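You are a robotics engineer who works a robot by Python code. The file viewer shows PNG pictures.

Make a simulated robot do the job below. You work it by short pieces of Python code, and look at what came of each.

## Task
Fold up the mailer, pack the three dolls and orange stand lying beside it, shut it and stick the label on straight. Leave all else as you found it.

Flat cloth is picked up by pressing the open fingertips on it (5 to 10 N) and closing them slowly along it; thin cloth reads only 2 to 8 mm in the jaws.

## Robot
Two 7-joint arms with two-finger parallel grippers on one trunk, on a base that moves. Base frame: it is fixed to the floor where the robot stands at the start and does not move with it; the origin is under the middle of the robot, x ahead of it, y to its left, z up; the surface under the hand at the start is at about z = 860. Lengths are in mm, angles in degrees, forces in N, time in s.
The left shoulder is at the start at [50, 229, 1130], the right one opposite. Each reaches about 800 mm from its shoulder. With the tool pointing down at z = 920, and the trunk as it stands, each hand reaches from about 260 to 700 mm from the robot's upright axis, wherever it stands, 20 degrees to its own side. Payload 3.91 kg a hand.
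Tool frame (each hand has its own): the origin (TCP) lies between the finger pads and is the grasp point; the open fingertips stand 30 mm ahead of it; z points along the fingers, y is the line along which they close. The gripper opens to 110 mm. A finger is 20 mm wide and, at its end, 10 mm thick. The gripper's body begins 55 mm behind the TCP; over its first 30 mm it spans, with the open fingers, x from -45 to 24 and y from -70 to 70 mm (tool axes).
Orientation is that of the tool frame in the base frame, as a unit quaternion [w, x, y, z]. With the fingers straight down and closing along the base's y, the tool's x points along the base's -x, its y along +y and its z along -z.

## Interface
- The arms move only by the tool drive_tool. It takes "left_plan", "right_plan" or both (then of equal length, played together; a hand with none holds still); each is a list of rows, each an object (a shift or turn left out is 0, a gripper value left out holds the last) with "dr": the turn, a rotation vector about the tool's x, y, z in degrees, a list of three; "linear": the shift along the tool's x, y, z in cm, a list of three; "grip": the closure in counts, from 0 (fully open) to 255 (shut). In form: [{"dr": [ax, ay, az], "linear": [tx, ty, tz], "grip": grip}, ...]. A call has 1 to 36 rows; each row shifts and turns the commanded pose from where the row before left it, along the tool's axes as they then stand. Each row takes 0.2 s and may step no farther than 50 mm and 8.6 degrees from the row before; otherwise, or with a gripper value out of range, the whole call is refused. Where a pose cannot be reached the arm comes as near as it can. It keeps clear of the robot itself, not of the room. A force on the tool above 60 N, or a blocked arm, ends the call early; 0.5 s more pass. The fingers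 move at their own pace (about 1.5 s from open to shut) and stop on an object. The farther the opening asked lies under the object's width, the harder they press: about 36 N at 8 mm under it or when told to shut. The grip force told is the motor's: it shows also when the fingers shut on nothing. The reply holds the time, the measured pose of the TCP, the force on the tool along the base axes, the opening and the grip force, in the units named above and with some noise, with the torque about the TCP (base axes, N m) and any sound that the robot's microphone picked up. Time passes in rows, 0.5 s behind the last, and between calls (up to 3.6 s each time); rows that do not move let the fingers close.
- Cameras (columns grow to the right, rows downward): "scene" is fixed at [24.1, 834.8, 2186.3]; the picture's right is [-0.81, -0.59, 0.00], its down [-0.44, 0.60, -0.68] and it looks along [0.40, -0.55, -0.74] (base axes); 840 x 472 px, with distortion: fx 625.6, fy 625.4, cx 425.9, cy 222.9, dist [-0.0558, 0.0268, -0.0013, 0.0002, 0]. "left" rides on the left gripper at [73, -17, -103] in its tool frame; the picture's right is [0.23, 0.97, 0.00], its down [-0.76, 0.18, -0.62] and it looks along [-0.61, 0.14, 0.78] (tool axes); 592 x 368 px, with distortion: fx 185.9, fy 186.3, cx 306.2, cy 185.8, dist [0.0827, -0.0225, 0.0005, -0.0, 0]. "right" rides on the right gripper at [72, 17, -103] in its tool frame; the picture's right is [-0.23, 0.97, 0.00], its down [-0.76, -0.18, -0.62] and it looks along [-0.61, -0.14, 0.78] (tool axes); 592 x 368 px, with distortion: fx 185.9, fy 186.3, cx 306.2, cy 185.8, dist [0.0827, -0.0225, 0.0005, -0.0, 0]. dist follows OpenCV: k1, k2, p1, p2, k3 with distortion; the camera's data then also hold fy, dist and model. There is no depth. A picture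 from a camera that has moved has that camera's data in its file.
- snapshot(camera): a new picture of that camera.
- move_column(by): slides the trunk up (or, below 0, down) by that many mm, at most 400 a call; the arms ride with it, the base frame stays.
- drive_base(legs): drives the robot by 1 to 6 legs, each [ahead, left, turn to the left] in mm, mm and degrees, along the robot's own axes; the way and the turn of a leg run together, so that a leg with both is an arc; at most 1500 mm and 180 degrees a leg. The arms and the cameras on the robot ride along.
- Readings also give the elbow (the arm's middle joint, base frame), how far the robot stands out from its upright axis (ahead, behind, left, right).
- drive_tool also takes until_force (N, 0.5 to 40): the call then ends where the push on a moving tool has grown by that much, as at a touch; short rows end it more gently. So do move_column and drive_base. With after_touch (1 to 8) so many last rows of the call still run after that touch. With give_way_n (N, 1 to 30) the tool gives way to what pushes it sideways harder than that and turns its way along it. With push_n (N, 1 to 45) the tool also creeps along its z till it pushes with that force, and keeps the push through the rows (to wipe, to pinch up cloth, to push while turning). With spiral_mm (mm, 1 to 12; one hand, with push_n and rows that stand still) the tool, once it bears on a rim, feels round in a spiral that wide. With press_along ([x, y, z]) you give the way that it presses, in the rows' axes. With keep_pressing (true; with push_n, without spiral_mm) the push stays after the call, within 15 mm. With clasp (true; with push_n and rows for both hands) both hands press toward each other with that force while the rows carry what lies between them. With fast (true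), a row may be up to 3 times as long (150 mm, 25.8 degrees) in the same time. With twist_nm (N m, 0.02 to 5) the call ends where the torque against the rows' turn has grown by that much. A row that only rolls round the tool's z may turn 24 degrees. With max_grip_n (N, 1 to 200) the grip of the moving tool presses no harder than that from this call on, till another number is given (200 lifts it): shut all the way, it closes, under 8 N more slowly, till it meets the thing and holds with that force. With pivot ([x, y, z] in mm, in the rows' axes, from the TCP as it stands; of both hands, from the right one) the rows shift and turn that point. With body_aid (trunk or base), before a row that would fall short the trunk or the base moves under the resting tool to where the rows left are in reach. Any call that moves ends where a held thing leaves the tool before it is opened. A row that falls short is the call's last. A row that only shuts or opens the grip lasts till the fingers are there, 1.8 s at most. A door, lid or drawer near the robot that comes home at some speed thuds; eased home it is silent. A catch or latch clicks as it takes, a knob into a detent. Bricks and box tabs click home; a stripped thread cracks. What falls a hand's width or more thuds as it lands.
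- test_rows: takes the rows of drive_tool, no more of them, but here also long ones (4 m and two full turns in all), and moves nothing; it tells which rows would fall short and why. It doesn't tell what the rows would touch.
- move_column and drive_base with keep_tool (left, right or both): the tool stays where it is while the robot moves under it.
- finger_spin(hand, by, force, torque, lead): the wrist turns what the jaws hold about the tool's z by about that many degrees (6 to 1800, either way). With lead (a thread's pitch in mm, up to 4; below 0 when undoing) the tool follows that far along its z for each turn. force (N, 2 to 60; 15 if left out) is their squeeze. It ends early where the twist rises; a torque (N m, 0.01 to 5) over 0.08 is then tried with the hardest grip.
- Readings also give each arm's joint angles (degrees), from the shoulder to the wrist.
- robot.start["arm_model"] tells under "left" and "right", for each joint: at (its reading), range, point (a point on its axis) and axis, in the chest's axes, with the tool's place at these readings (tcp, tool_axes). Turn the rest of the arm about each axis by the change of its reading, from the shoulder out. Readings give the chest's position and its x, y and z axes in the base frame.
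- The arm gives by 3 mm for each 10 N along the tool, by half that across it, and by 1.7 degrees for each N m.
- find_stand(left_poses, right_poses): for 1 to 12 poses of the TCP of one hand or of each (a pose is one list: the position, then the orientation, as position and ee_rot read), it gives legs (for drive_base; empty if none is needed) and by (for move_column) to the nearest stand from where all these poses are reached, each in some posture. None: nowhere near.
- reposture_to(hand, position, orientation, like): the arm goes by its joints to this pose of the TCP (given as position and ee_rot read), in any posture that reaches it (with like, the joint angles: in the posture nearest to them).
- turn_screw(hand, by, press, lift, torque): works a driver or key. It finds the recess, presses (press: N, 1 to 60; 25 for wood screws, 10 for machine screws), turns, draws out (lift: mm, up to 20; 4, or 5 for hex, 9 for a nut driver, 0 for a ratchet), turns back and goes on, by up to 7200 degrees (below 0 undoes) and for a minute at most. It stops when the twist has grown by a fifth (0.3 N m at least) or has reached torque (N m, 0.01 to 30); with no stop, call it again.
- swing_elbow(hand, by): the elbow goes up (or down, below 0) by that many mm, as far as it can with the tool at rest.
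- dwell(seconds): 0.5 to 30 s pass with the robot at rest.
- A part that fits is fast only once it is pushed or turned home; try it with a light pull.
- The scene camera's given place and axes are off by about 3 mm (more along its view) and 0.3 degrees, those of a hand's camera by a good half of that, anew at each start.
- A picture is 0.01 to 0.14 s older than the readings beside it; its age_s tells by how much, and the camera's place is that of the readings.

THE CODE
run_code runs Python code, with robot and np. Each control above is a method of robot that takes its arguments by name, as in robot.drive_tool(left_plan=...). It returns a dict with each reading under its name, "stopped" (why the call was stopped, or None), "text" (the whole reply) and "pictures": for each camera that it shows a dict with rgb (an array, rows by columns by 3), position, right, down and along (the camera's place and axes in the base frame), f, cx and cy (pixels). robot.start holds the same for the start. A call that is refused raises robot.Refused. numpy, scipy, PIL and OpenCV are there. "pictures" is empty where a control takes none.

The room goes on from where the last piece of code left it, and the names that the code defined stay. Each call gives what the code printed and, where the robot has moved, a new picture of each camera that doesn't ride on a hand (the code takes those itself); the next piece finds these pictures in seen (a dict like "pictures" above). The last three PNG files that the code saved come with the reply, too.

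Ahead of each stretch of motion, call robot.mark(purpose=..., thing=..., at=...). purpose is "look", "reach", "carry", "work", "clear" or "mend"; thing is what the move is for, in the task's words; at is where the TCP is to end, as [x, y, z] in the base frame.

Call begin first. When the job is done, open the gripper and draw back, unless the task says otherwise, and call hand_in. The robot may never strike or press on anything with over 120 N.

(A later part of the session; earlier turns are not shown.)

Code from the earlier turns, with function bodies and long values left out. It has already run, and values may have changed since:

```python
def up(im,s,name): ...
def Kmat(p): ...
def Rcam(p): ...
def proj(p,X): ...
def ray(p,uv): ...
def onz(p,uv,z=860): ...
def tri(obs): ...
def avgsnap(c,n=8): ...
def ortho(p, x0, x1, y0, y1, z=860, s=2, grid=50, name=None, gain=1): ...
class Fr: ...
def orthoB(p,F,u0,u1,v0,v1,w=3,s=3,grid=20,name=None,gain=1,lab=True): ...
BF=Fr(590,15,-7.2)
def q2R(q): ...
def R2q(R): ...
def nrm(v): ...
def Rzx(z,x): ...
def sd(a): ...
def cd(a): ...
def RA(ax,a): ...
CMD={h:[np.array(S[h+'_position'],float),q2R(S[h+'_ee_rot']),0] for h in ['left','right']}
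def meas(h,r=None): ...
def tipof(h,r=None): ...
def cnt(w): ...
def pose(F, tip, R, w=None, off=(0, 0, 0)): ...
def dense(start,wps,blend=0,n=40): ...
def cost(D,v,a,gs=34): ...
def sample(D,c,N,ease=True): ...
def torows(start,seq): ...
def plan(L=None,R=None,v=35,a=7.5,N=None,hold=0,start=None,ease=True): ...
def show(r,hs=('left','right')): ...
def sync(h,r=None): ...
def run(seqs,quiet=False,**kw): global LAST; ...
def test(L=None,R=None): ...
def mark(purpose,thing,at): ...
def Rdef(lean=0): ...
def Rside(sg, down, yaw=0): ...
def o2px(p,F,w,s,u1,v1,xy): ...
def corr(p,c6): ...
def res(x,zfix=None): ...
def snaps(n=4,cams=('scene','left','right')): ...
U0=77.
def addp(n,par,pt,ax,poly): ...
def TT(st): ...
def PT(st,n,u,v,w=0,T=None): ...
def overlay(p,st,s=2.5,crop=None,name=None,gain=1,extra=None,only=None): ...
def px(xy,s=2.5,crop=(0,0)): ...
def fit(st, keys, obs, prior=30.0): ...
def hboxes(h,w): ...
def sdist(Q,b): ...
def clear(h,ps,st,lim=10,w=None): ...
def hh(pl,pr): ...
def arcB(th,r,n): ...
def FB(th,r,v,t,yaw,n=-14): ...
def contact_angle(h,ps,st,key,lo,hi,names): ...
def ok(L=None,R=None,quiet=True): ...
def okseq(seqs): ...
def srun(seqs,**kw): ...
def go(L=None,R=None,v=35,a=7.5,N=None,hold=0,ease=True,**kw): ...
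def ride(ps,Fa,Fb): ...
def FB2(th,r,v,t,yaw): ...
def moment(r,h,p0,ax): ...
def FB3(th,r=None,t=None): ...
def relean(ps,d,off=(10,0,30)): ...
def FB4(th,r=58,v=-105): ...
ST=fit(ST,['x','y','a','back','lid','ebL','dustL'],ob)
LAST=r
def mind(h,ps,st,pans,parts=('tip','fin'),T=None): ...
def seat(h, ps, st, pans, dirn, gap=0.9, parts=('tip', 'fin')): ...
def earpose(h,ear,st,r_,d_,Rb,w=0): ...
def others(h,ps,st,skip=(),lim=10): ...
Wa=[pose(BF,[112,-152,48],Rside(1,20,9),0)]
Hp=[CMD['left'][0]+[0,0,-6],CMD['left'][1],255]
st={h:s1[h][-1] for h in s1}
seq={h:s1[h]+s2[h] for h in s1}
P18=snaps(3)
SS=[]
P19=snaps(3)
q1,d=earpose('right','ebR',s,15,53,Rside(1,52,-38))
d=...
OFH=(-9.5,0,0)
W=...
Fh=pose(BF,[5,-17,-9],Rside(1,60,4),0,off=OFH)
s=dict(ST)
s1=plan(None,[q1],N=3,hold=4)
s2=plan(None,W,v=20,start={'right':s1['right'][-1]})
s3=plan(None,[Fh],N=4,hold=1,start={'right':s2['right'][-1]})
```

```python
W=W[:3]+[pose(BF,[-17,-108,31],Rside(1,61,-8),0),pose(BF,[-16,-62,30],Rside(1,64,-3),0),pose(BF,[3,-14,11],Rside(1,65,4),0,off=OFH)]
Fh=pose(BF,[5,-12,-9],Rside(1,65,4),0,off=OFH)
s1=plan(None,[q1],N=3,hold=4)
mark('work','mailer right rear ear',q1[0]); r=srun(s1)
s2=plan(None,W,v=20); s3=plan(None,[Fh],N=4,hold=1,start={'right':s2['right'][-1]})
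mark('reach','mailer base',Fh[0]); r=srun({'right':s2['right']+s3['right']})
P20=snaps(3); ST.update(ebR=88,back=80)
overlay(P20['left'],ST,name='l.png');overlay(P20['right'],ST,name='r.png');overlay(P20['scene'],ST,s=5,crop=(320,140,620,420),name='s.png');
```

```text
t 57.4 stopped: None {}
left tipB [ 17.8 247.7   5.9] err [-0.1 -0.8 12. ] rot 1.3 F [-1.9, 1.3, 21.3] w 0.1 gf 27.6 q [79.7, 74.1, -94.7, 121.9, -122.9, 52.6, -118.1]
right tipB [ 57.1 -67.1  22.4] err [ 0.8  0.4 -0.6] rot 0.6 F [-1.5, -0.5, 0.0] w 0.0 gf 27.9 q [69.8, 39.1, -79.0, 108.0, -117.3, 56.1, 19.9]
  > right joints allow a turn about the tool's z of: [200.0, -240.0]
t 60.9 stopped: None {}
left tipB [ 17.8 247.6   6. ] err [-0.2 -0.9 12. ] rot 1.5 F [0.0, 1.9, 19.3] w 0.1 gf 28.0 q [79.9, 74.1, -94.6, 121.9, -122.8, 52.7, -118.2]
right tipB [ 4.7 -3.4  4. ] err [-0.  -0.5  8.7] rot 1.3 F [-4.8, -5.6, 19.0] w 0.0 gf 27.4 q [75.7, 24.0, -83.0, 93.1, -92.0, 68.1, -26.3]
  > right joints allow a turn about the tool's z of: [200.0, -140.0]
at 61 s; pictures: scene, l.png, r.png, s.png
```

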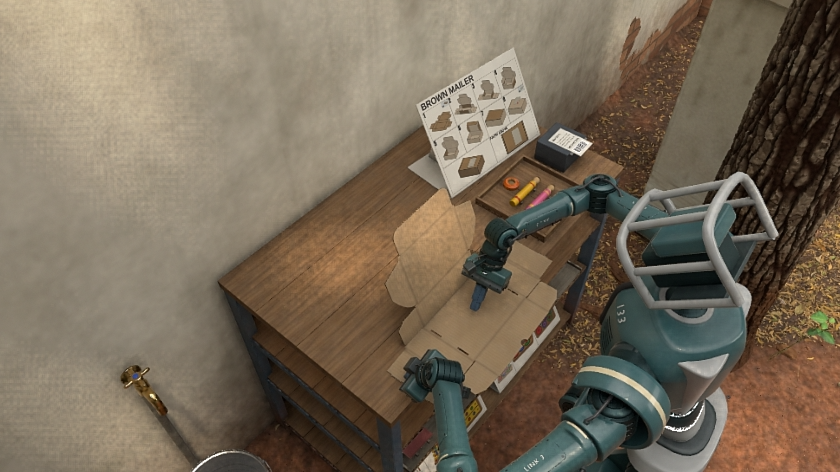

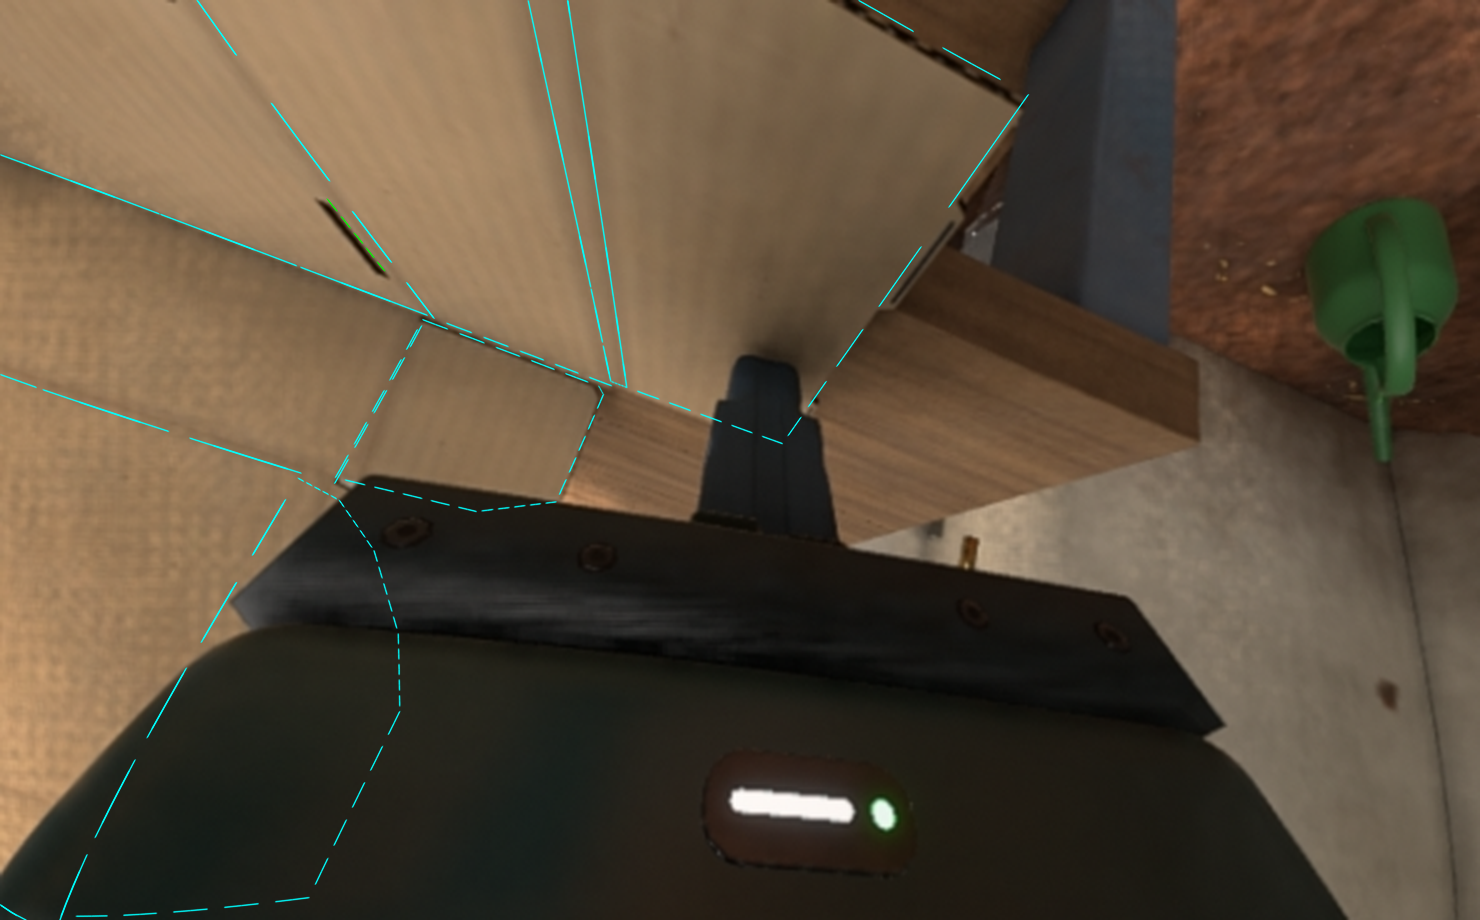

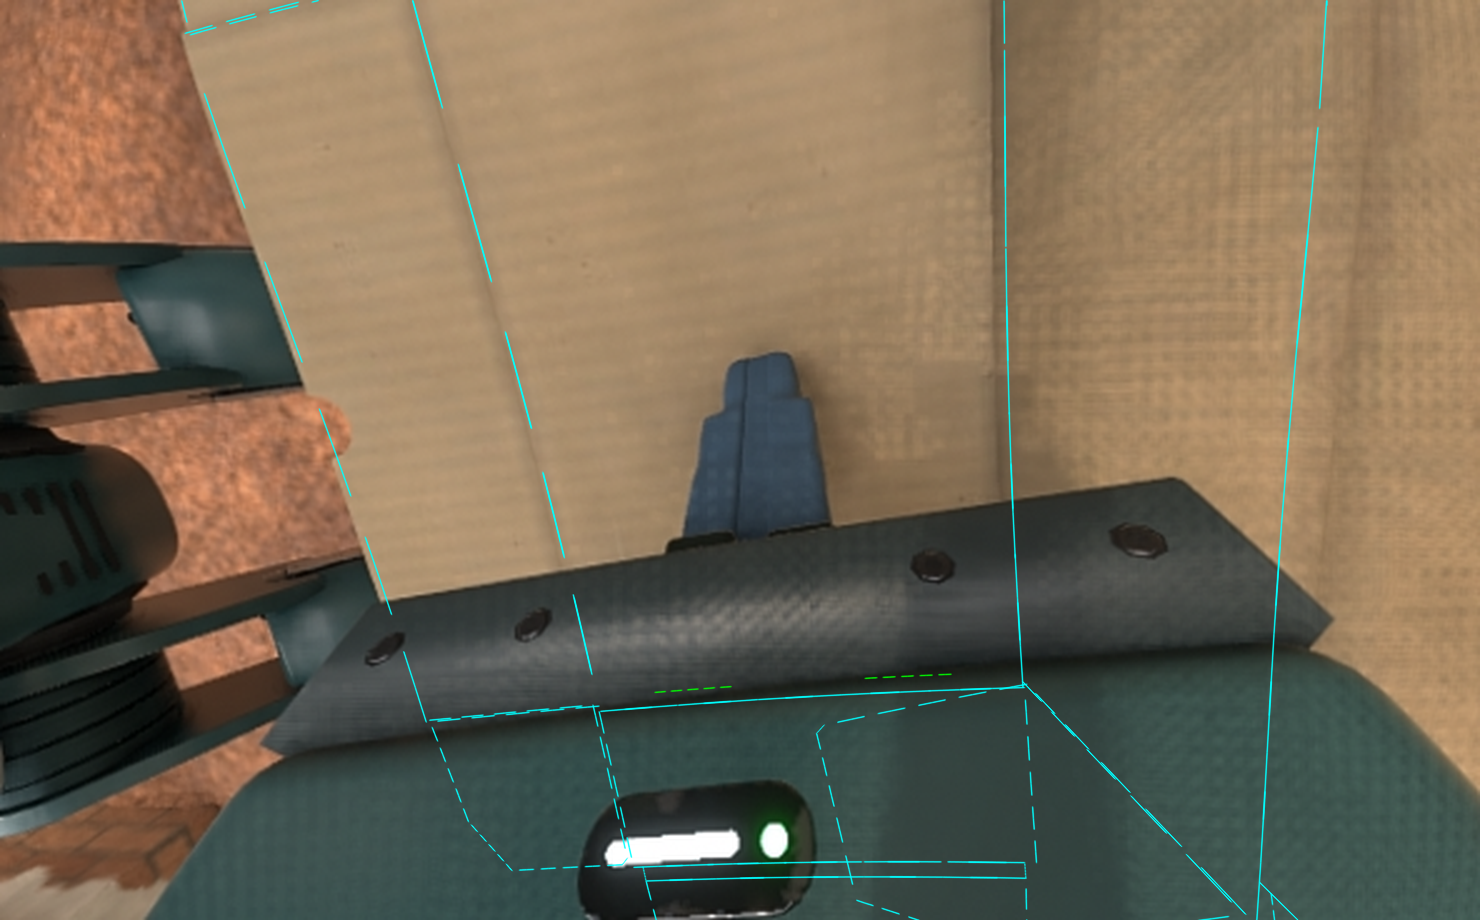

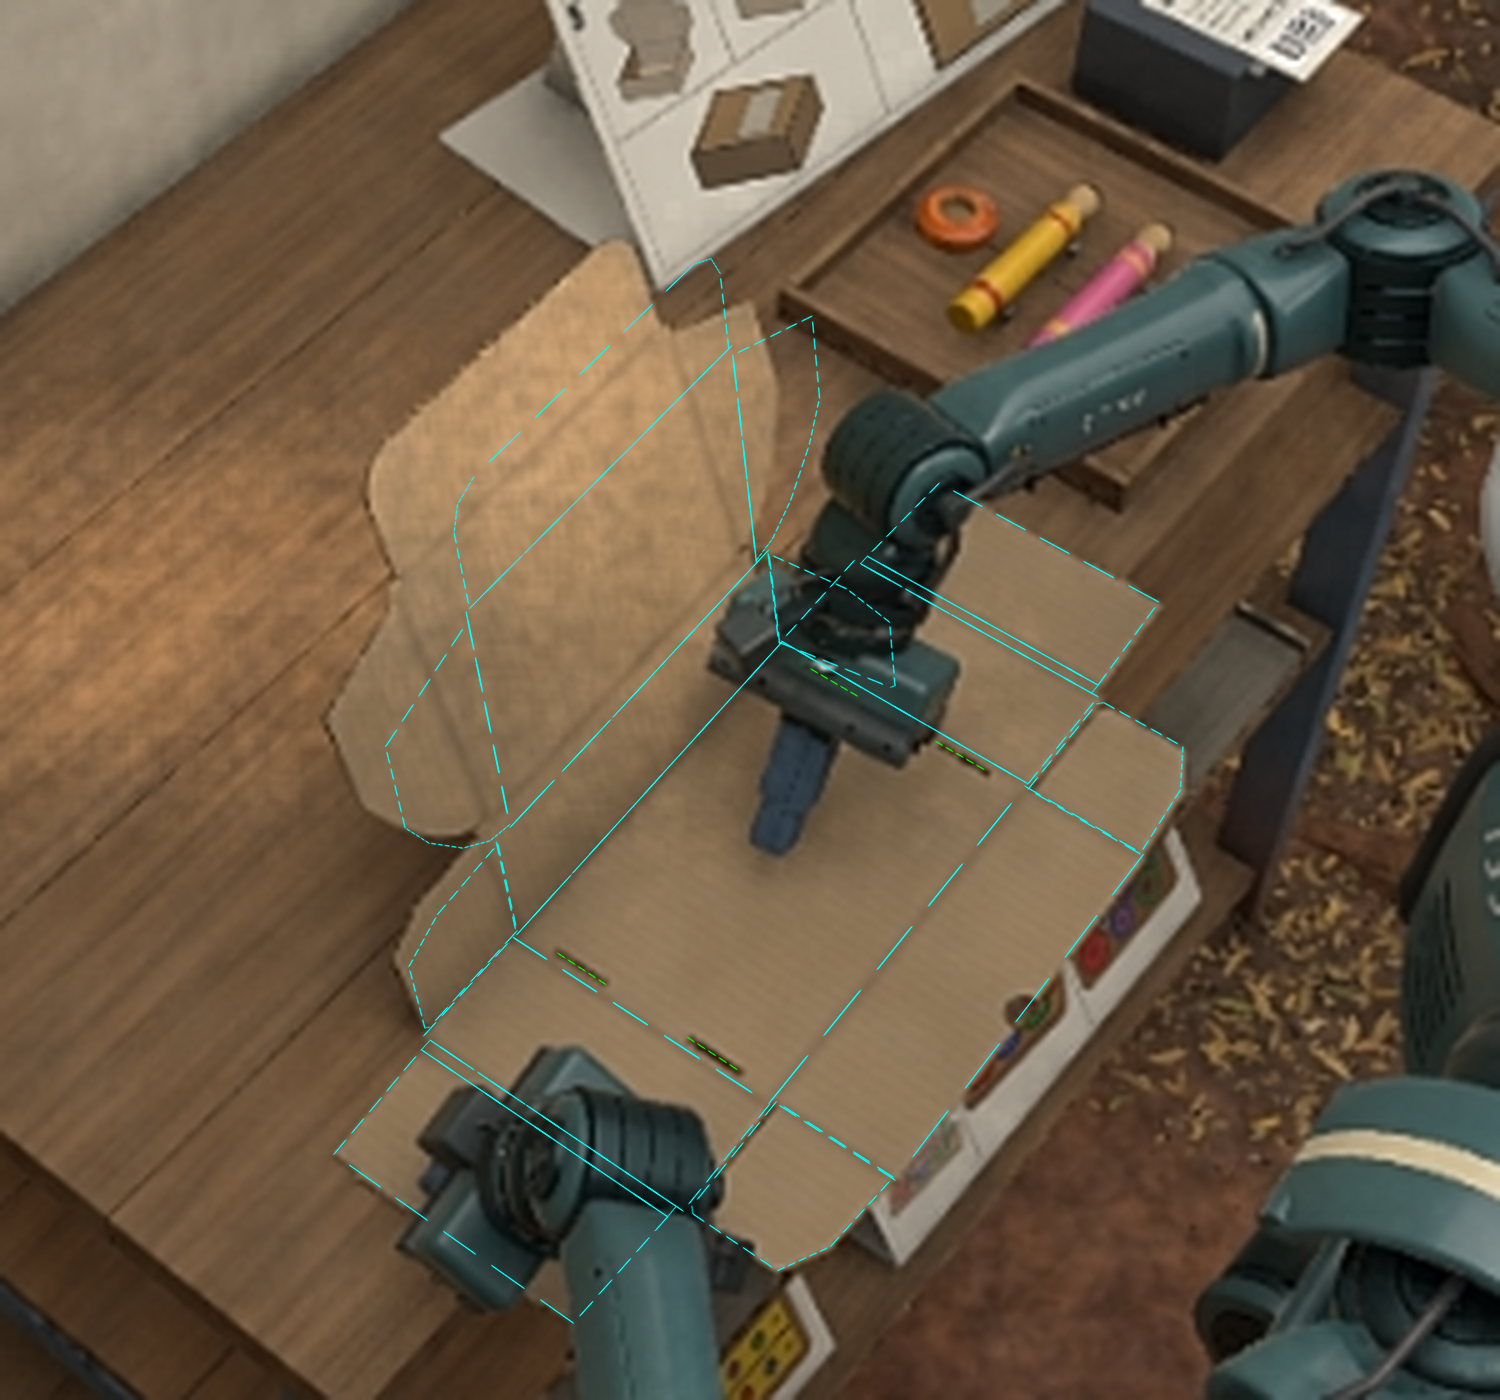

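```python
ST.update(back=72,ebR=90)
VF=80
def arcF(th,r,n=0): return np.array([-U0-r*cd(th)+n*sd(th),1.0+r*sd(th)+n*cd(th)])
def LF(th):
    lean=np.interp(th,[0,60,150],[34,34,26]); R=Rdef(lean)
    if th<=90-lean:
        a=arcF(th,70.5,-0.9); return pose(BF,[a[0],VF,a[1]],R,0,off=(-10.3,0,-np.interp(th,[0,56],[27,21])))
    a=arcF(th,np.interp(th,[56,150],[49.5,48.5]),-0.9); return pose(BF,[a[0],VF,a[1]],R,0,off=(-9.5,0,-0.5))
Rl=BF.R.T@CMD['left'][1]
pre=LF(0); pre=[pre[0]+BF.R@np.array([-11,0,0]),pre[1],255]
Wt=[pose(BF,[9,246,7],Rl,0,off=(10,0,0)),pose(BF,[-30,225,30],RA([1,0,0],-6)@Rdef(31),0),pose(BF,[-125,135,34],Rdef(32),0),pose(BF,[-160,92,12],Rdef(34),0),pre]
print(BF.B(pre[0]+30*pre[1][:,2]))
s1=plan(Wt,v=30)
print([others('left',q,ST,lim=7) for q in s1['left']])
W=[LF(t) for t in list(range(0,57,8))+list(range(60,146,10))]
for th in (0,20,40,56,70,100,130,145):
    s=dict(ST); s.update(front=th); print(th,clear('left',LF(th),s,lim=8)[:3],hh(LF(th),[*meas('right'),255])[0],[x for x in clear('right',[*meas('right'),255],s,lim=12) if x[2]=='front'][:1])
print(okseq({'left':s1['left']+W}))
```

```text
[-151.94   80.    -28.04]
[[(0.6, 'tip+', 'inL', (10, 256)), (0.6, 'tip+', 'table'), (2.2, 'tip-', 'inL', (10, 244))], [], [], [], [], [], [], [], [], [], [(5.6, 'tip+', 'front', (-147, 84)), (5.6, 'tip-', 'front', (-147, 76))], []]
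0 [(0.2, 'fin+', 'front', (-147, 94)), (0.2, 'fin-', 'front', (-147, 74)), (2.9, 'tip+', 'front', (-147, 84))] (113.3, 'body', 'body') []
20 [(0.2, 'fin+', 'front', (-147, 96)), (0.2, 'fin-', 'front', (-147, 76)), (1.4, 'tip+', 'front', (-147, 88))] (105.8, 'body', 'body') []
40 [(1.2, 'tip+', 'front', (-147, 84)), (1.2, 'tip-', 'front', (-147, 76)), (1.6, 'fin+', 'front', (-147, 84))] (96.6, 'body', 'body') []
56 [(1.2, 'tip+', 'front', (-127, 88)), (1.2, 'tip-', 'front', (-127, 72)), (3.3, 'fin+', 'front', (-147, 92))] (87.5, 'body', 'body') []
70 [(0.7, 'tip+', 'front', (-127, 88)), (0.7, 'tip-', 'front', (-127, 72)), (5.3, 'fin+', 'front', (-147, 96))] (78.2, 'body', 'body') []
100 [(1.2, 'tip+', 'front', (-123, 80)), (1.2, 'tip-', 'front', (-123, 80))] (58.7, 'body', 'body') [(3.2, 'body', 'front', (-147, -60))]
130 [(0.1, 'tip+', 'front', (-123, 88)), (0.1, 'tip-', 'front', (-123, 80))] (44.2, 'body', 'body') []
145 [(-0.4, 'tip+', 'front', (-123, 84)), (-0.4, 'tip-', 'front', (-123, 72))] (38.2, 'body', 'body') [(8.6, 'fin-', 'front', (-147, -12))]
left hand would fall short: row 6, 7, 8, 9, 10 (row 6: joint 4 at its end (1 is at the shoulder); short by 20.0 mm and 1.0 degrees; another posture of the arm reaches the last pose; with body_aid the robot looks for a place from which the rows are in reach)
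False
at 61 s; pictures: scene
```

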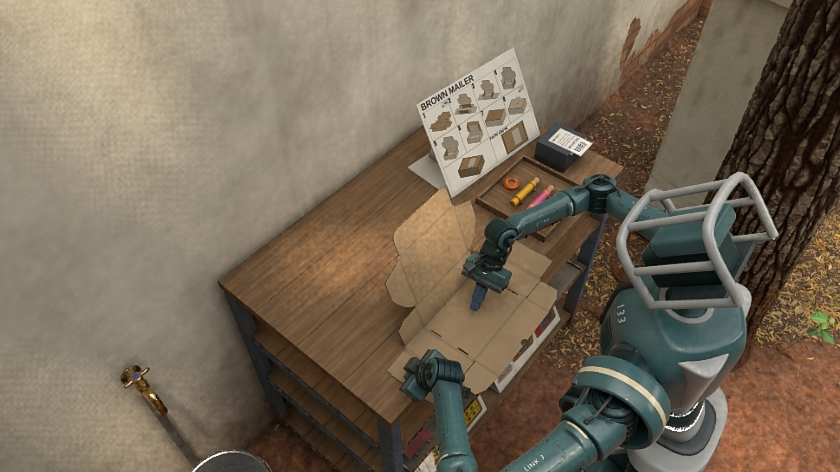

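```python
def pivot(ps,off,ax,d):
    pv=ps[0]+ps[1]@np.array(off,float); Rr=RA(ax,d); return [pv+Rr@(ps[0]-pv),Rr@ps[1],ps[2]]
VF=68
ax=-BF.R@RA([0,0,1],4)[:,0]
Fh2=pivot(CMD['right'],(-9.5,0,30),ax,8); Fh2[0]=Fh2[0]+[0,0,-1.5]; print(BF.R.T@Fh2[1][:,2])
Fm=pivot([*meas('right'),255],(-9.5,0,30),ax,8)
pre=LF(0); pre=[pre[0]+BF.R@np.array([-11,0,0]),pre[1],255]
Wt=[pose(BF,[9,246,7],Rl,0,off=(10,0,0)),pose(BF,[-25,222,28],RA([1,0,0],-6)@Rdef(24),0),pose(BF,[-120,125,32],Rdef(15),0),pose(BF,[-165,78,10],Rdef(23),0),pre]
s1=plan(Wt,[Fh2],v=30)
print([others('left',q,ST,lim=7) for q in s1['left']])
W=[LF(t) for t in list(range(0,57,8))+list(range(60,146,10))]
for th in (0,56,100,110,120,130,145,155):
    s=dict(ST); s.update(front=th); print(th,hh(LF(th),Fm)[0],[x for x in clear('right',Fm,s,lim=14) if x[2]=='front'][:1])
print(ok(s1['left']+W,s1['right']))
```

```text
[-0.02  0.29 -0.96]
[[(-0.2, 'tip+', 'table'), (0.0, 'tip+', 'inL', (10, 256)), (1.5, 'tip-', 'table')], [], [], [], [], [], [], [], [], [], [], [(6.9, 'tip+', 'front', (-147, 76)), (6.9, 'tip-', 'front', (-147, 64))], []]
0 (101.3, 'motor', 'body') []
56 (77.3, 'body', 'body') []
100 (39.3, 'body', 'body') [(4.8, 'body', 'front', (-147, -56))]
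110 (31.3, 'body', 'body') [(6.9, 'body', 'front', (-147, -56))]
120 (24.3, 'body', 'body') [(12.0, 'body', 'front', (-147, -56))]
130 (19.1, 'body', 'body') []
145 (14.4, 'body', 'body') [(8.2, 'fin-', 'front', (-147, -6))]
155 (11.8, 'body', 'body') [(1.8, 'fin-', 'front', (-147, -2))]
left hand would fall short: row 9, 10, 11, 12, 13 (row 9: joint 4 at its end (1 is at the shoulder); short by 8.0 mm and 1.0 degrees; another posture of the arm reaches the last pose; with body_aid the robot looks for a place from which the rows are in reach)
False
at 61 s; pictures: scene
```

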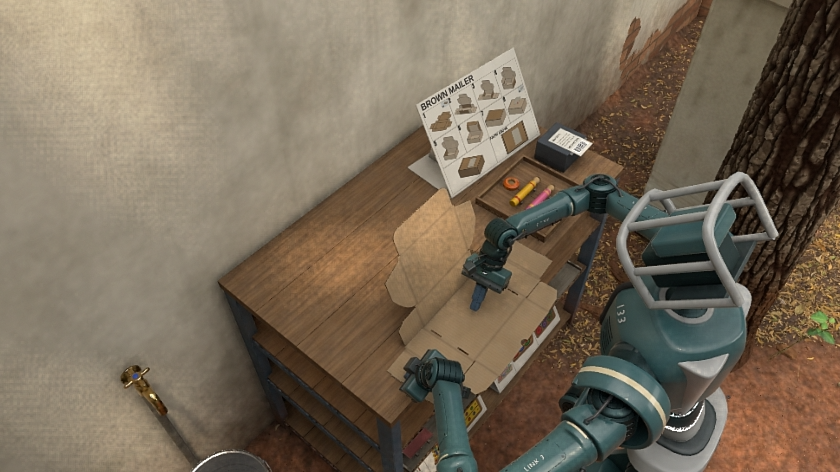

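```python
AM=robot.start['arm_model']
def fk(h,q):
    m=AM[h]; R=np.eye(3); t=np.zeros(3); pts=[]
    for i in range(7):
        pt=np.array(m['point'][i]); pts.append(R@pt+t); Ri=RA(m['axis'][i],q[i]-m['at'][i])
        t=t+R@(pt-Ri@pt); R=R@Ri
    return R@np.array(m['tcp'])+t,R@np.array(m['tool_axes']).T,pts
for j4 in (2,40,120,140,144):
    q=list(AM['left']['at']); q[3]=j4; _,_,pts=fk('left',q); print(j4,np.linalg.norm(pts[5]-pts[1]).round())
def wd(h,ps):
    sh=np.array(LAST['chest position'])+[50,229 if h=='left' else -229,0]; return round(float(np.linalg.norm(ps[0]-190*ps[1][:,2]-sh)))
VF=62
def LF(th):
    lean=np.interp(th,[0,66,100,150],[24,24,28,30]); R=Rdef(lean)
    if th<=66:
        a=arcF(th,70.5,-0.9); return pose(BF,[a[0],VF,a[1]],R,0,off=(-10.3,0,-np.interp(th,[0,66],[27,21])))
    a=arcF(th,np.interp(th,[66,150],[49.5,48.5]),-0.9); return pose(BF,[a[0],VF,a[1]],R,0,off=(-9.5,0,-0.5))
pre=LF(0); pre=[pre[0]+BF.R@np.array([-9,0,0]),pre[1],255]
Wt=[pose(BF,[9,246,7],Rl,0,off=(10,0,0)),pose(BF,[-22,220,26],RA([1,0,0],-6)@Rdef(22),0),pose(BF,[-112,118,28],Rdef(12),0),pose(BF,[-166,70,9],Rdef(14),0),pre]
s1=plan(Wt,[Fh2],v=30)
W=[LF(t) for t in list(range(0,65,8))+list(range(70,146,10))]
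print([wd('left',q) for q in s1['left']+W])
print([others('left',q,ST,lim=7) for q in s1['left']])
for th in (110,130,145):
    print(th,hh(LF(th),Fm)[0])
print(ok(s1['left']+W,s1['right']))
```

```text
2 611.0
40 587.0
120 340.0
140 246.0
144 227.0
[334, 323, 311, 295, 282, 272, 264, 252, 238, 227, 225, 227, 234, 230, 228, 227, 228, 231, 234, 240, 246, 250, 253, 258, 262, 268, 275, 280, 286]
[[(0.9, 'tip+', 'inL', (10, 256)), (0.9, 'tip+', 'table'), (2.5, 'tip-', 'inL', (10, 244))], [], [], [], [], [], [], [], [], [], [], []]
110 (26.7, 'body', 'body')
130 (14.7, 'body', 'body')
145 (9.1, 'body', 'body')
True
at 61 s; pictures: scene
```

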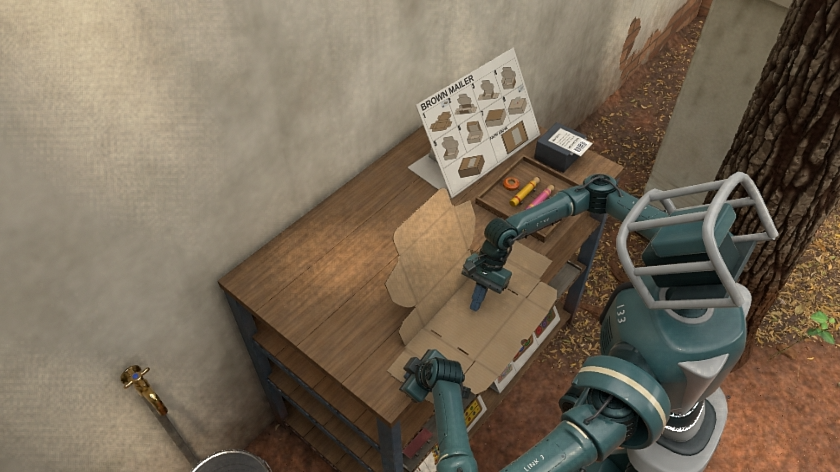

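```python
VF=66
def RF(lean,tilt): return Rdef(lean)@RA([1,0,0],-tilt)   # tilt>0: wrist to the right
print(RF(24,10)[:,2])
def LF(th):
    lean=np.interp(th,[0,66,100,150],[24,24,28,30]); R=RF(lean,np.interp(th,[0,40,100,150],[9,9,-4,-9]))
    if th<=66:
        a=arcF(th,70.5,-0.9); return pose(BF,[a[0],VF,a[1]],R,0,off=(-10.3,0,-np.interp(th,[0,66],[27,21])))
    a=arcF(th,np.interp(th,[66,150],[49.5,48.5]),-0.9); return pose(BF,[a[0],VF,a[1]],R,0,off=(-9.5,np.interp(th,[66,150],[0,6]),-0.5))
pre=LF(0); pre=[pre[0]+BF.R@np.array([-9,0,0]),pre[1],255]
Wt=[pose(BF,[9,246,7],Rl,0,off=(10,0,0)),pose(BF,[-22,220,26],RF(22,-5),0),pose(BF,[-112,122,28],RF(13,4),0),pose(BF,[-166,76,9],RF(15,9),0),pre]
s1=plan(Wt,[Fh2],v=30)
W=[LF(t) for t in list(range(0,65,8))+list(range(70,146,10))]
print([wd('left',q) for q in s1['left']+W]); print([hh(LF(th),Fm)[0] for th in (0,40,70,100,130,145)])
c=[others('left',q,ST,lim=5) for q in s1['left'][1:]]; print(c)
assert RF(24,10)[1,2]>0 and ok(s1['left']+W,s1['right'])
mark('reach','mailer front wall',pre[0]); r=srun(s1)
P21=snaps(3)
overlay(P21['left'],ST,name='l.png');overlay(P21['right'],ST,name='r.png');overlay(P21['scene'],ST,s=5,crop=(320,140,620,420),name='s.png');
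```

```text
[ 0.4   0.17 -0.9 ]
[334, 323, 311, 295, 281, 270, 264, 254, 245, 241, 242, 244, 250, 247, 245, 244, 245, 247, 247, 248, 251, 253, 253, 253, 255, 260, 265, 270, 275]
[(85.7, 'motor', 'body'), (71.3, 'motor', 'body'), (51.0, 'body', 'body'), (40.2, 'body', 'body'), (27.2, 'body', 'body'), (23.6, 'body', 'body')]
[[], [], [], [], [], [], [], [], [], [], []]
t 64.5 stopped: None {}
left tipB [-152.9   68.8  -29.2] err [ 2.1 -1.4 -0.7] rot 0.2 F [-0.4, -0.1, -0.6] w 0.1 gf 28.2 q [81.2, 25.5, -108.3, 140.3, -129.4, 101.2, -62.1]
right tipB [ 6.  -2.   3.2] err [ 1.7  0.5 10.7] rot 0.9 F [-5.2, -4.2, 21.8] w 0.0 gf 28.2 q [79.1, 19.3, -85.6, 90.1, -93.1, 74.3, -23.2]
  > left joints allow a turn about the tool's z of: [150.0, -250.0]
  > right joints allow a turn about the tool's z of: [190.0, -140.0]
at 64 s; pictures: scene, l.png, r.png, s.png
```

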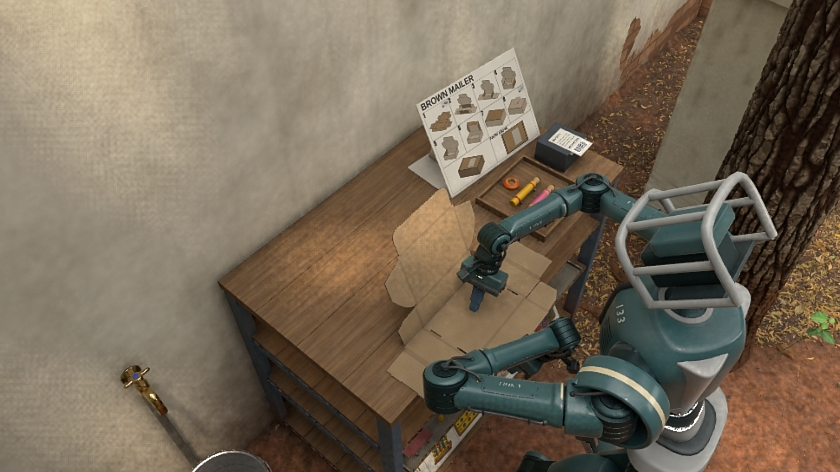

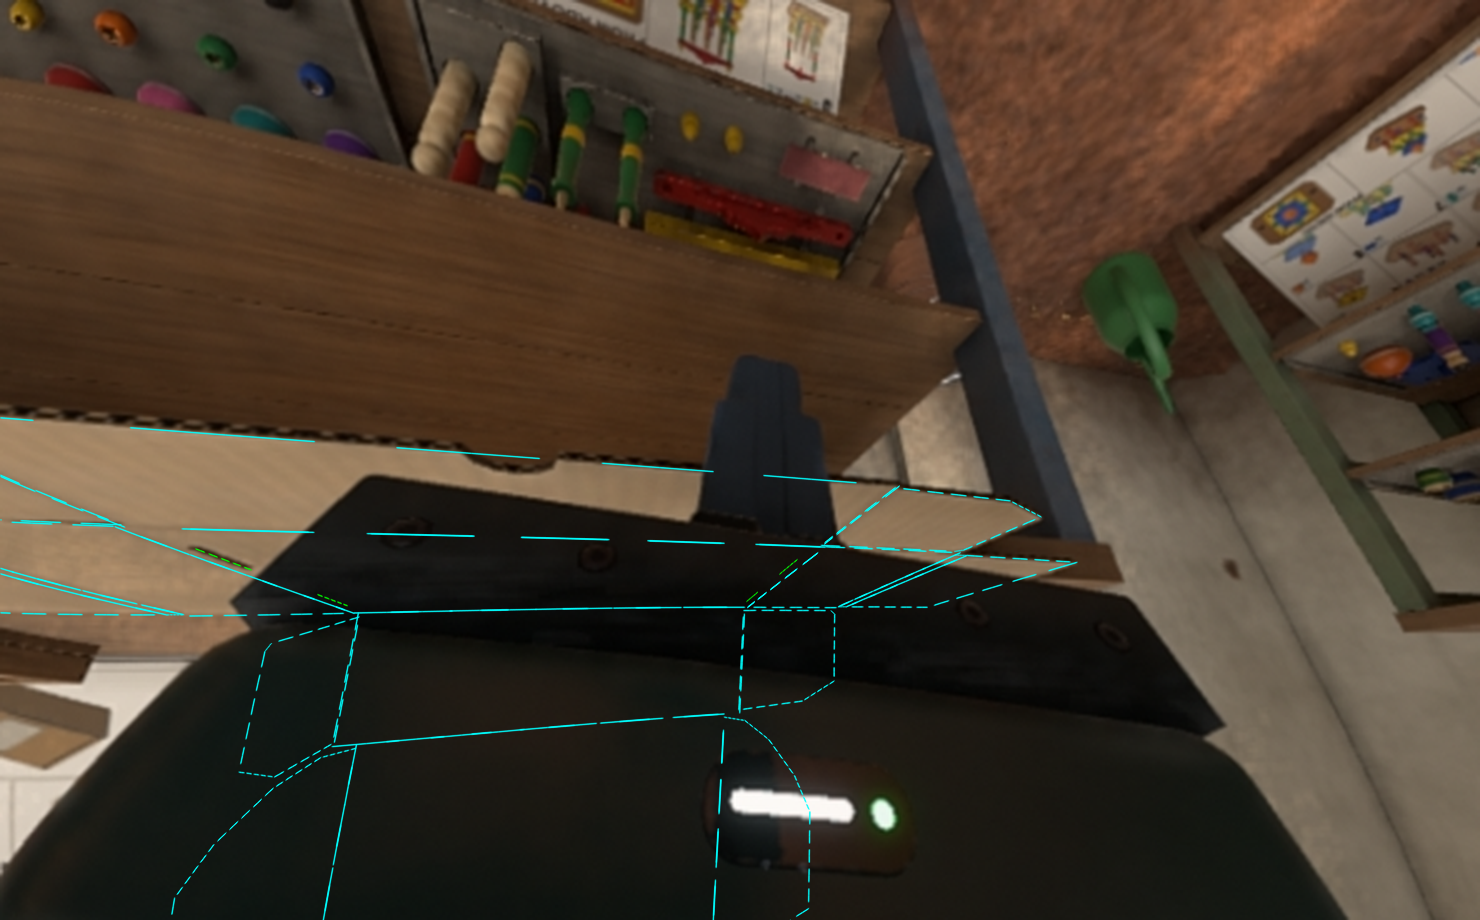

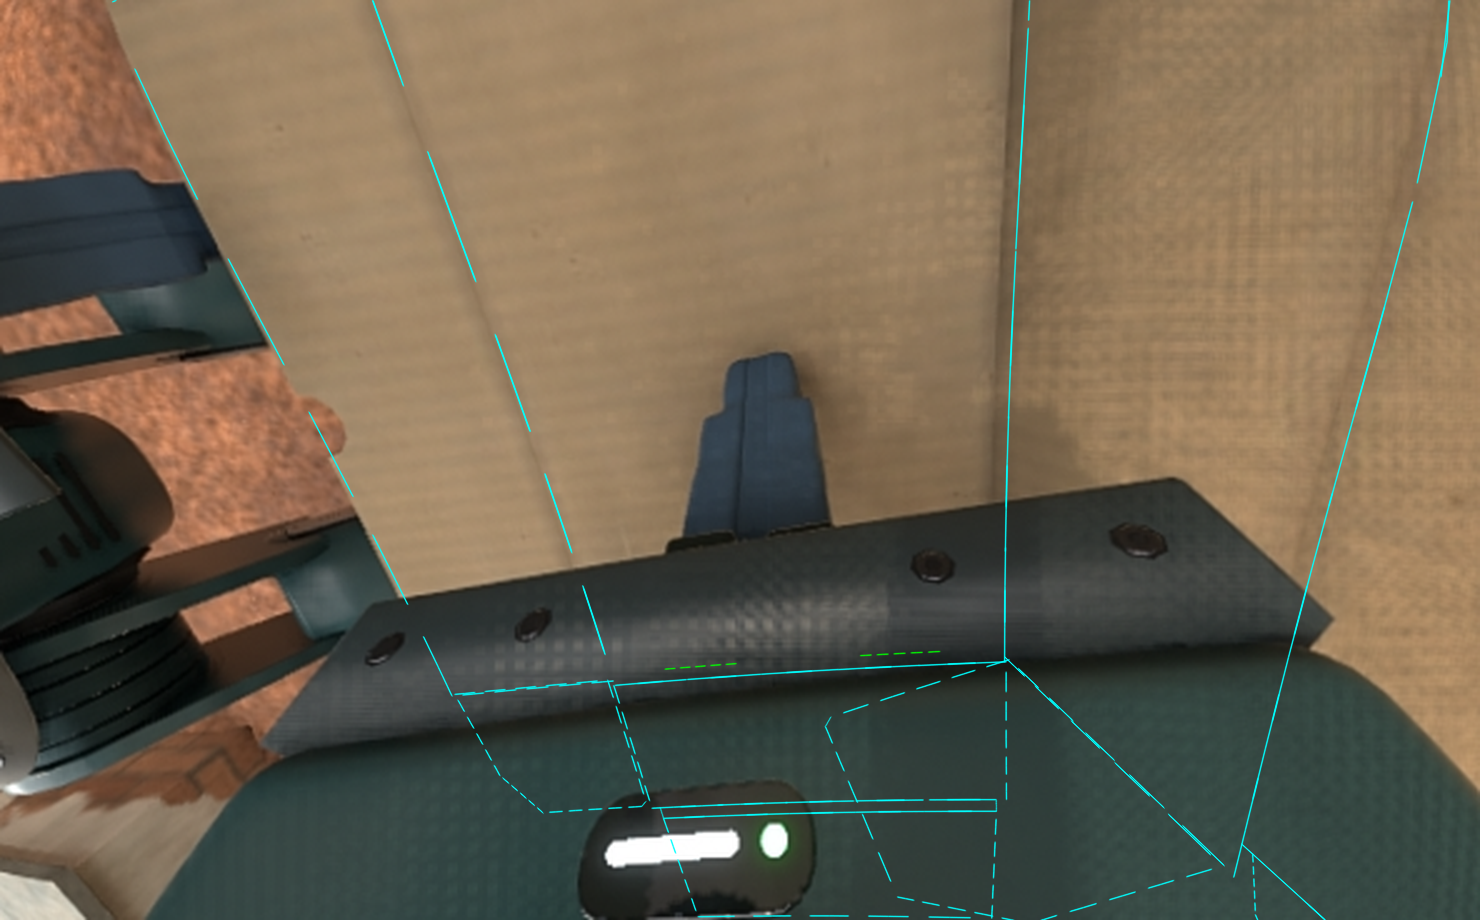

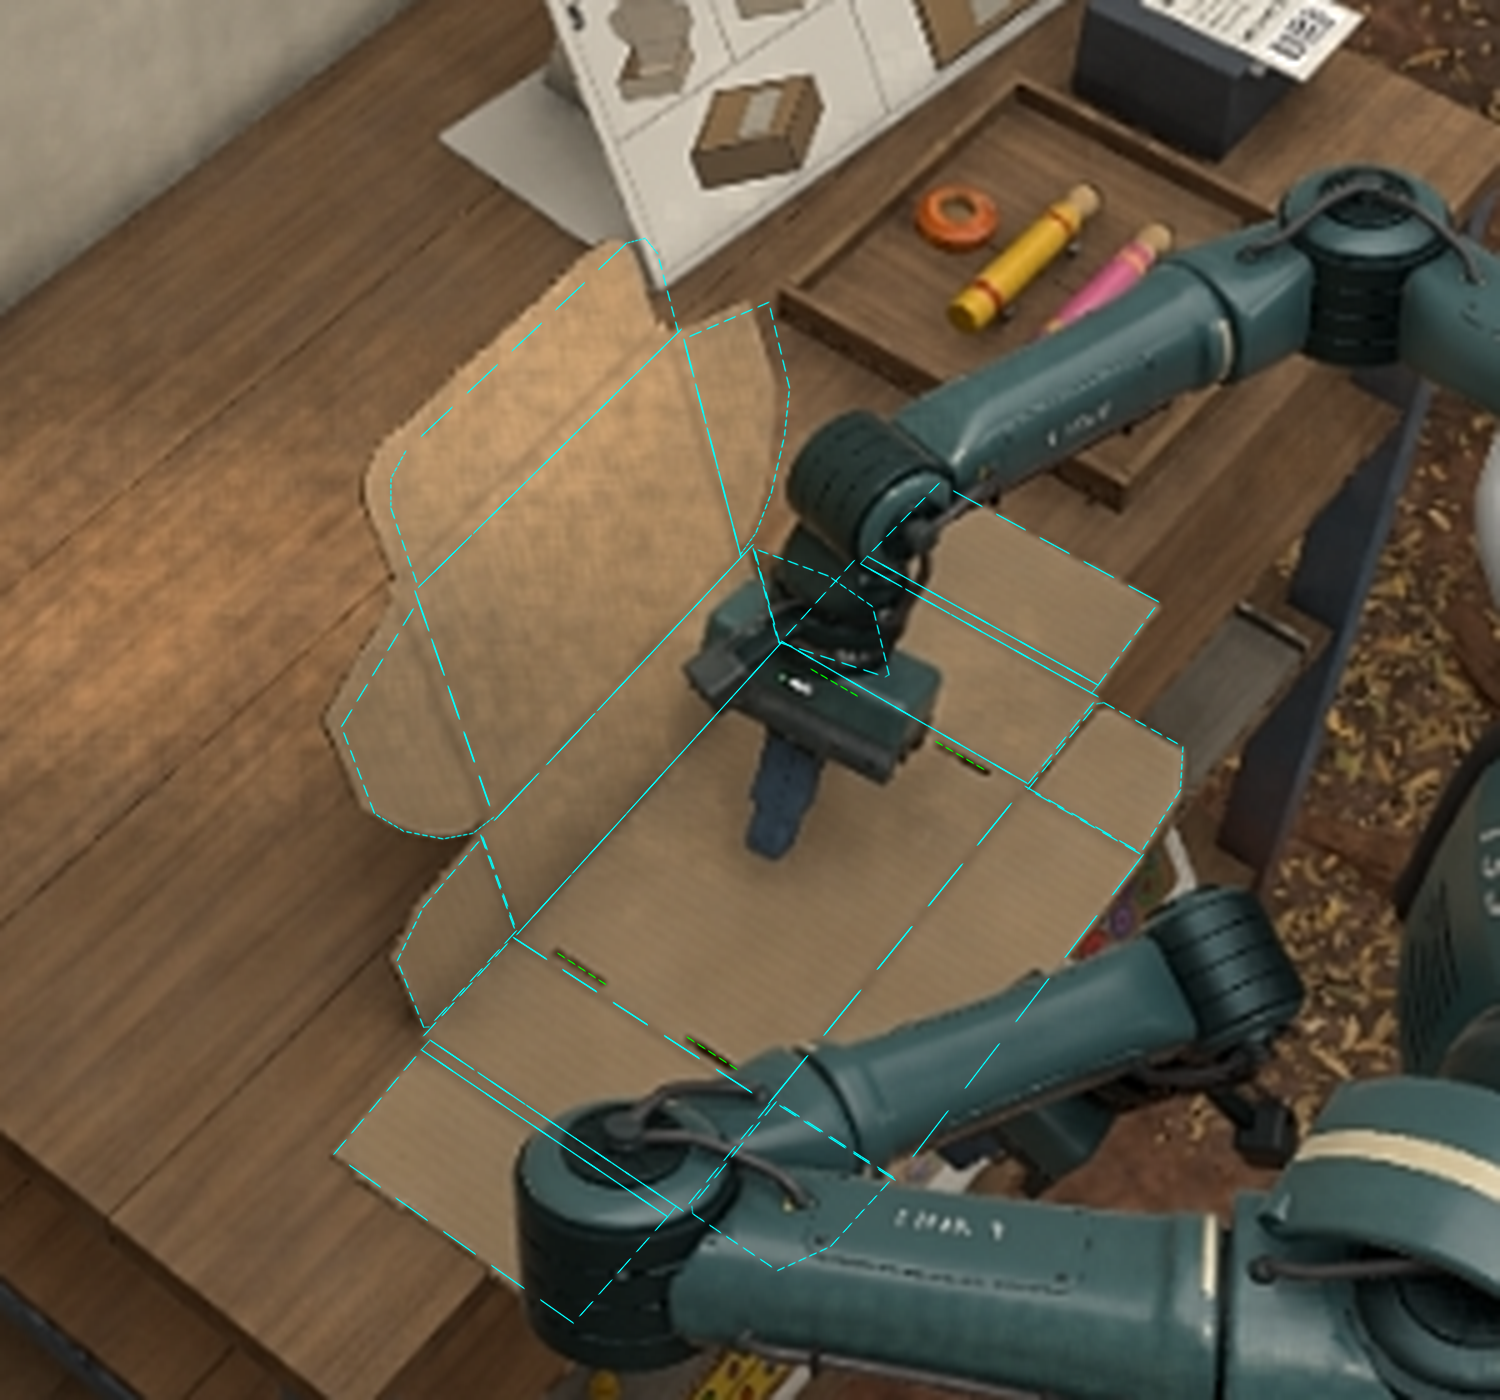

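```python
CMD['left'][0]=meas('left')[0]; ST.update(back=69.5)
W=[LF(t) for t in list(range(0,65,8))+[72,80]]
mark('work','mailer front wall',W[-1][0])
r=go(W,v=10,hold=1); print('M',moment(r,'left',BF.W([-U0,0,1]),BF.R[:,1]))
P22=snaps(3); ST.update(front=78)
overlay(P22['left'],ST,name='l.png');overlay(P22['right'],ST,name='r.png');overlay(P22['scene'],ST,s=5,crop=(320,140,620,420),name='s.png');
```

```text
t 67.2 stopped: None {}
left tipB [-98.2  66.3  44. ] err [-3.2  1.1 -0.8] rot 0.6 F [-4.7, 0.3, -1.4] w 0.1 gf 27.9 q [92.0, 36.1, -98.9, 139.1, -119.0, 89.9, -76.9]
right tipB [ 7.3 -1.1  3.6] err [ 2.8  1.3 11.1] rot 1.2 F [-0.4, -1.4, 20.7] w 0.0 gf 28.0 q [78.7, 19.3, -85.8, 90.0, -93.8, 73.5, -23.2]
  > left joints allow a turn about the tool's z of: [120.0, -260.0]
M -0.21685090924497158
at 67 s; pictures: scene, l.png, r.png, s.png
```

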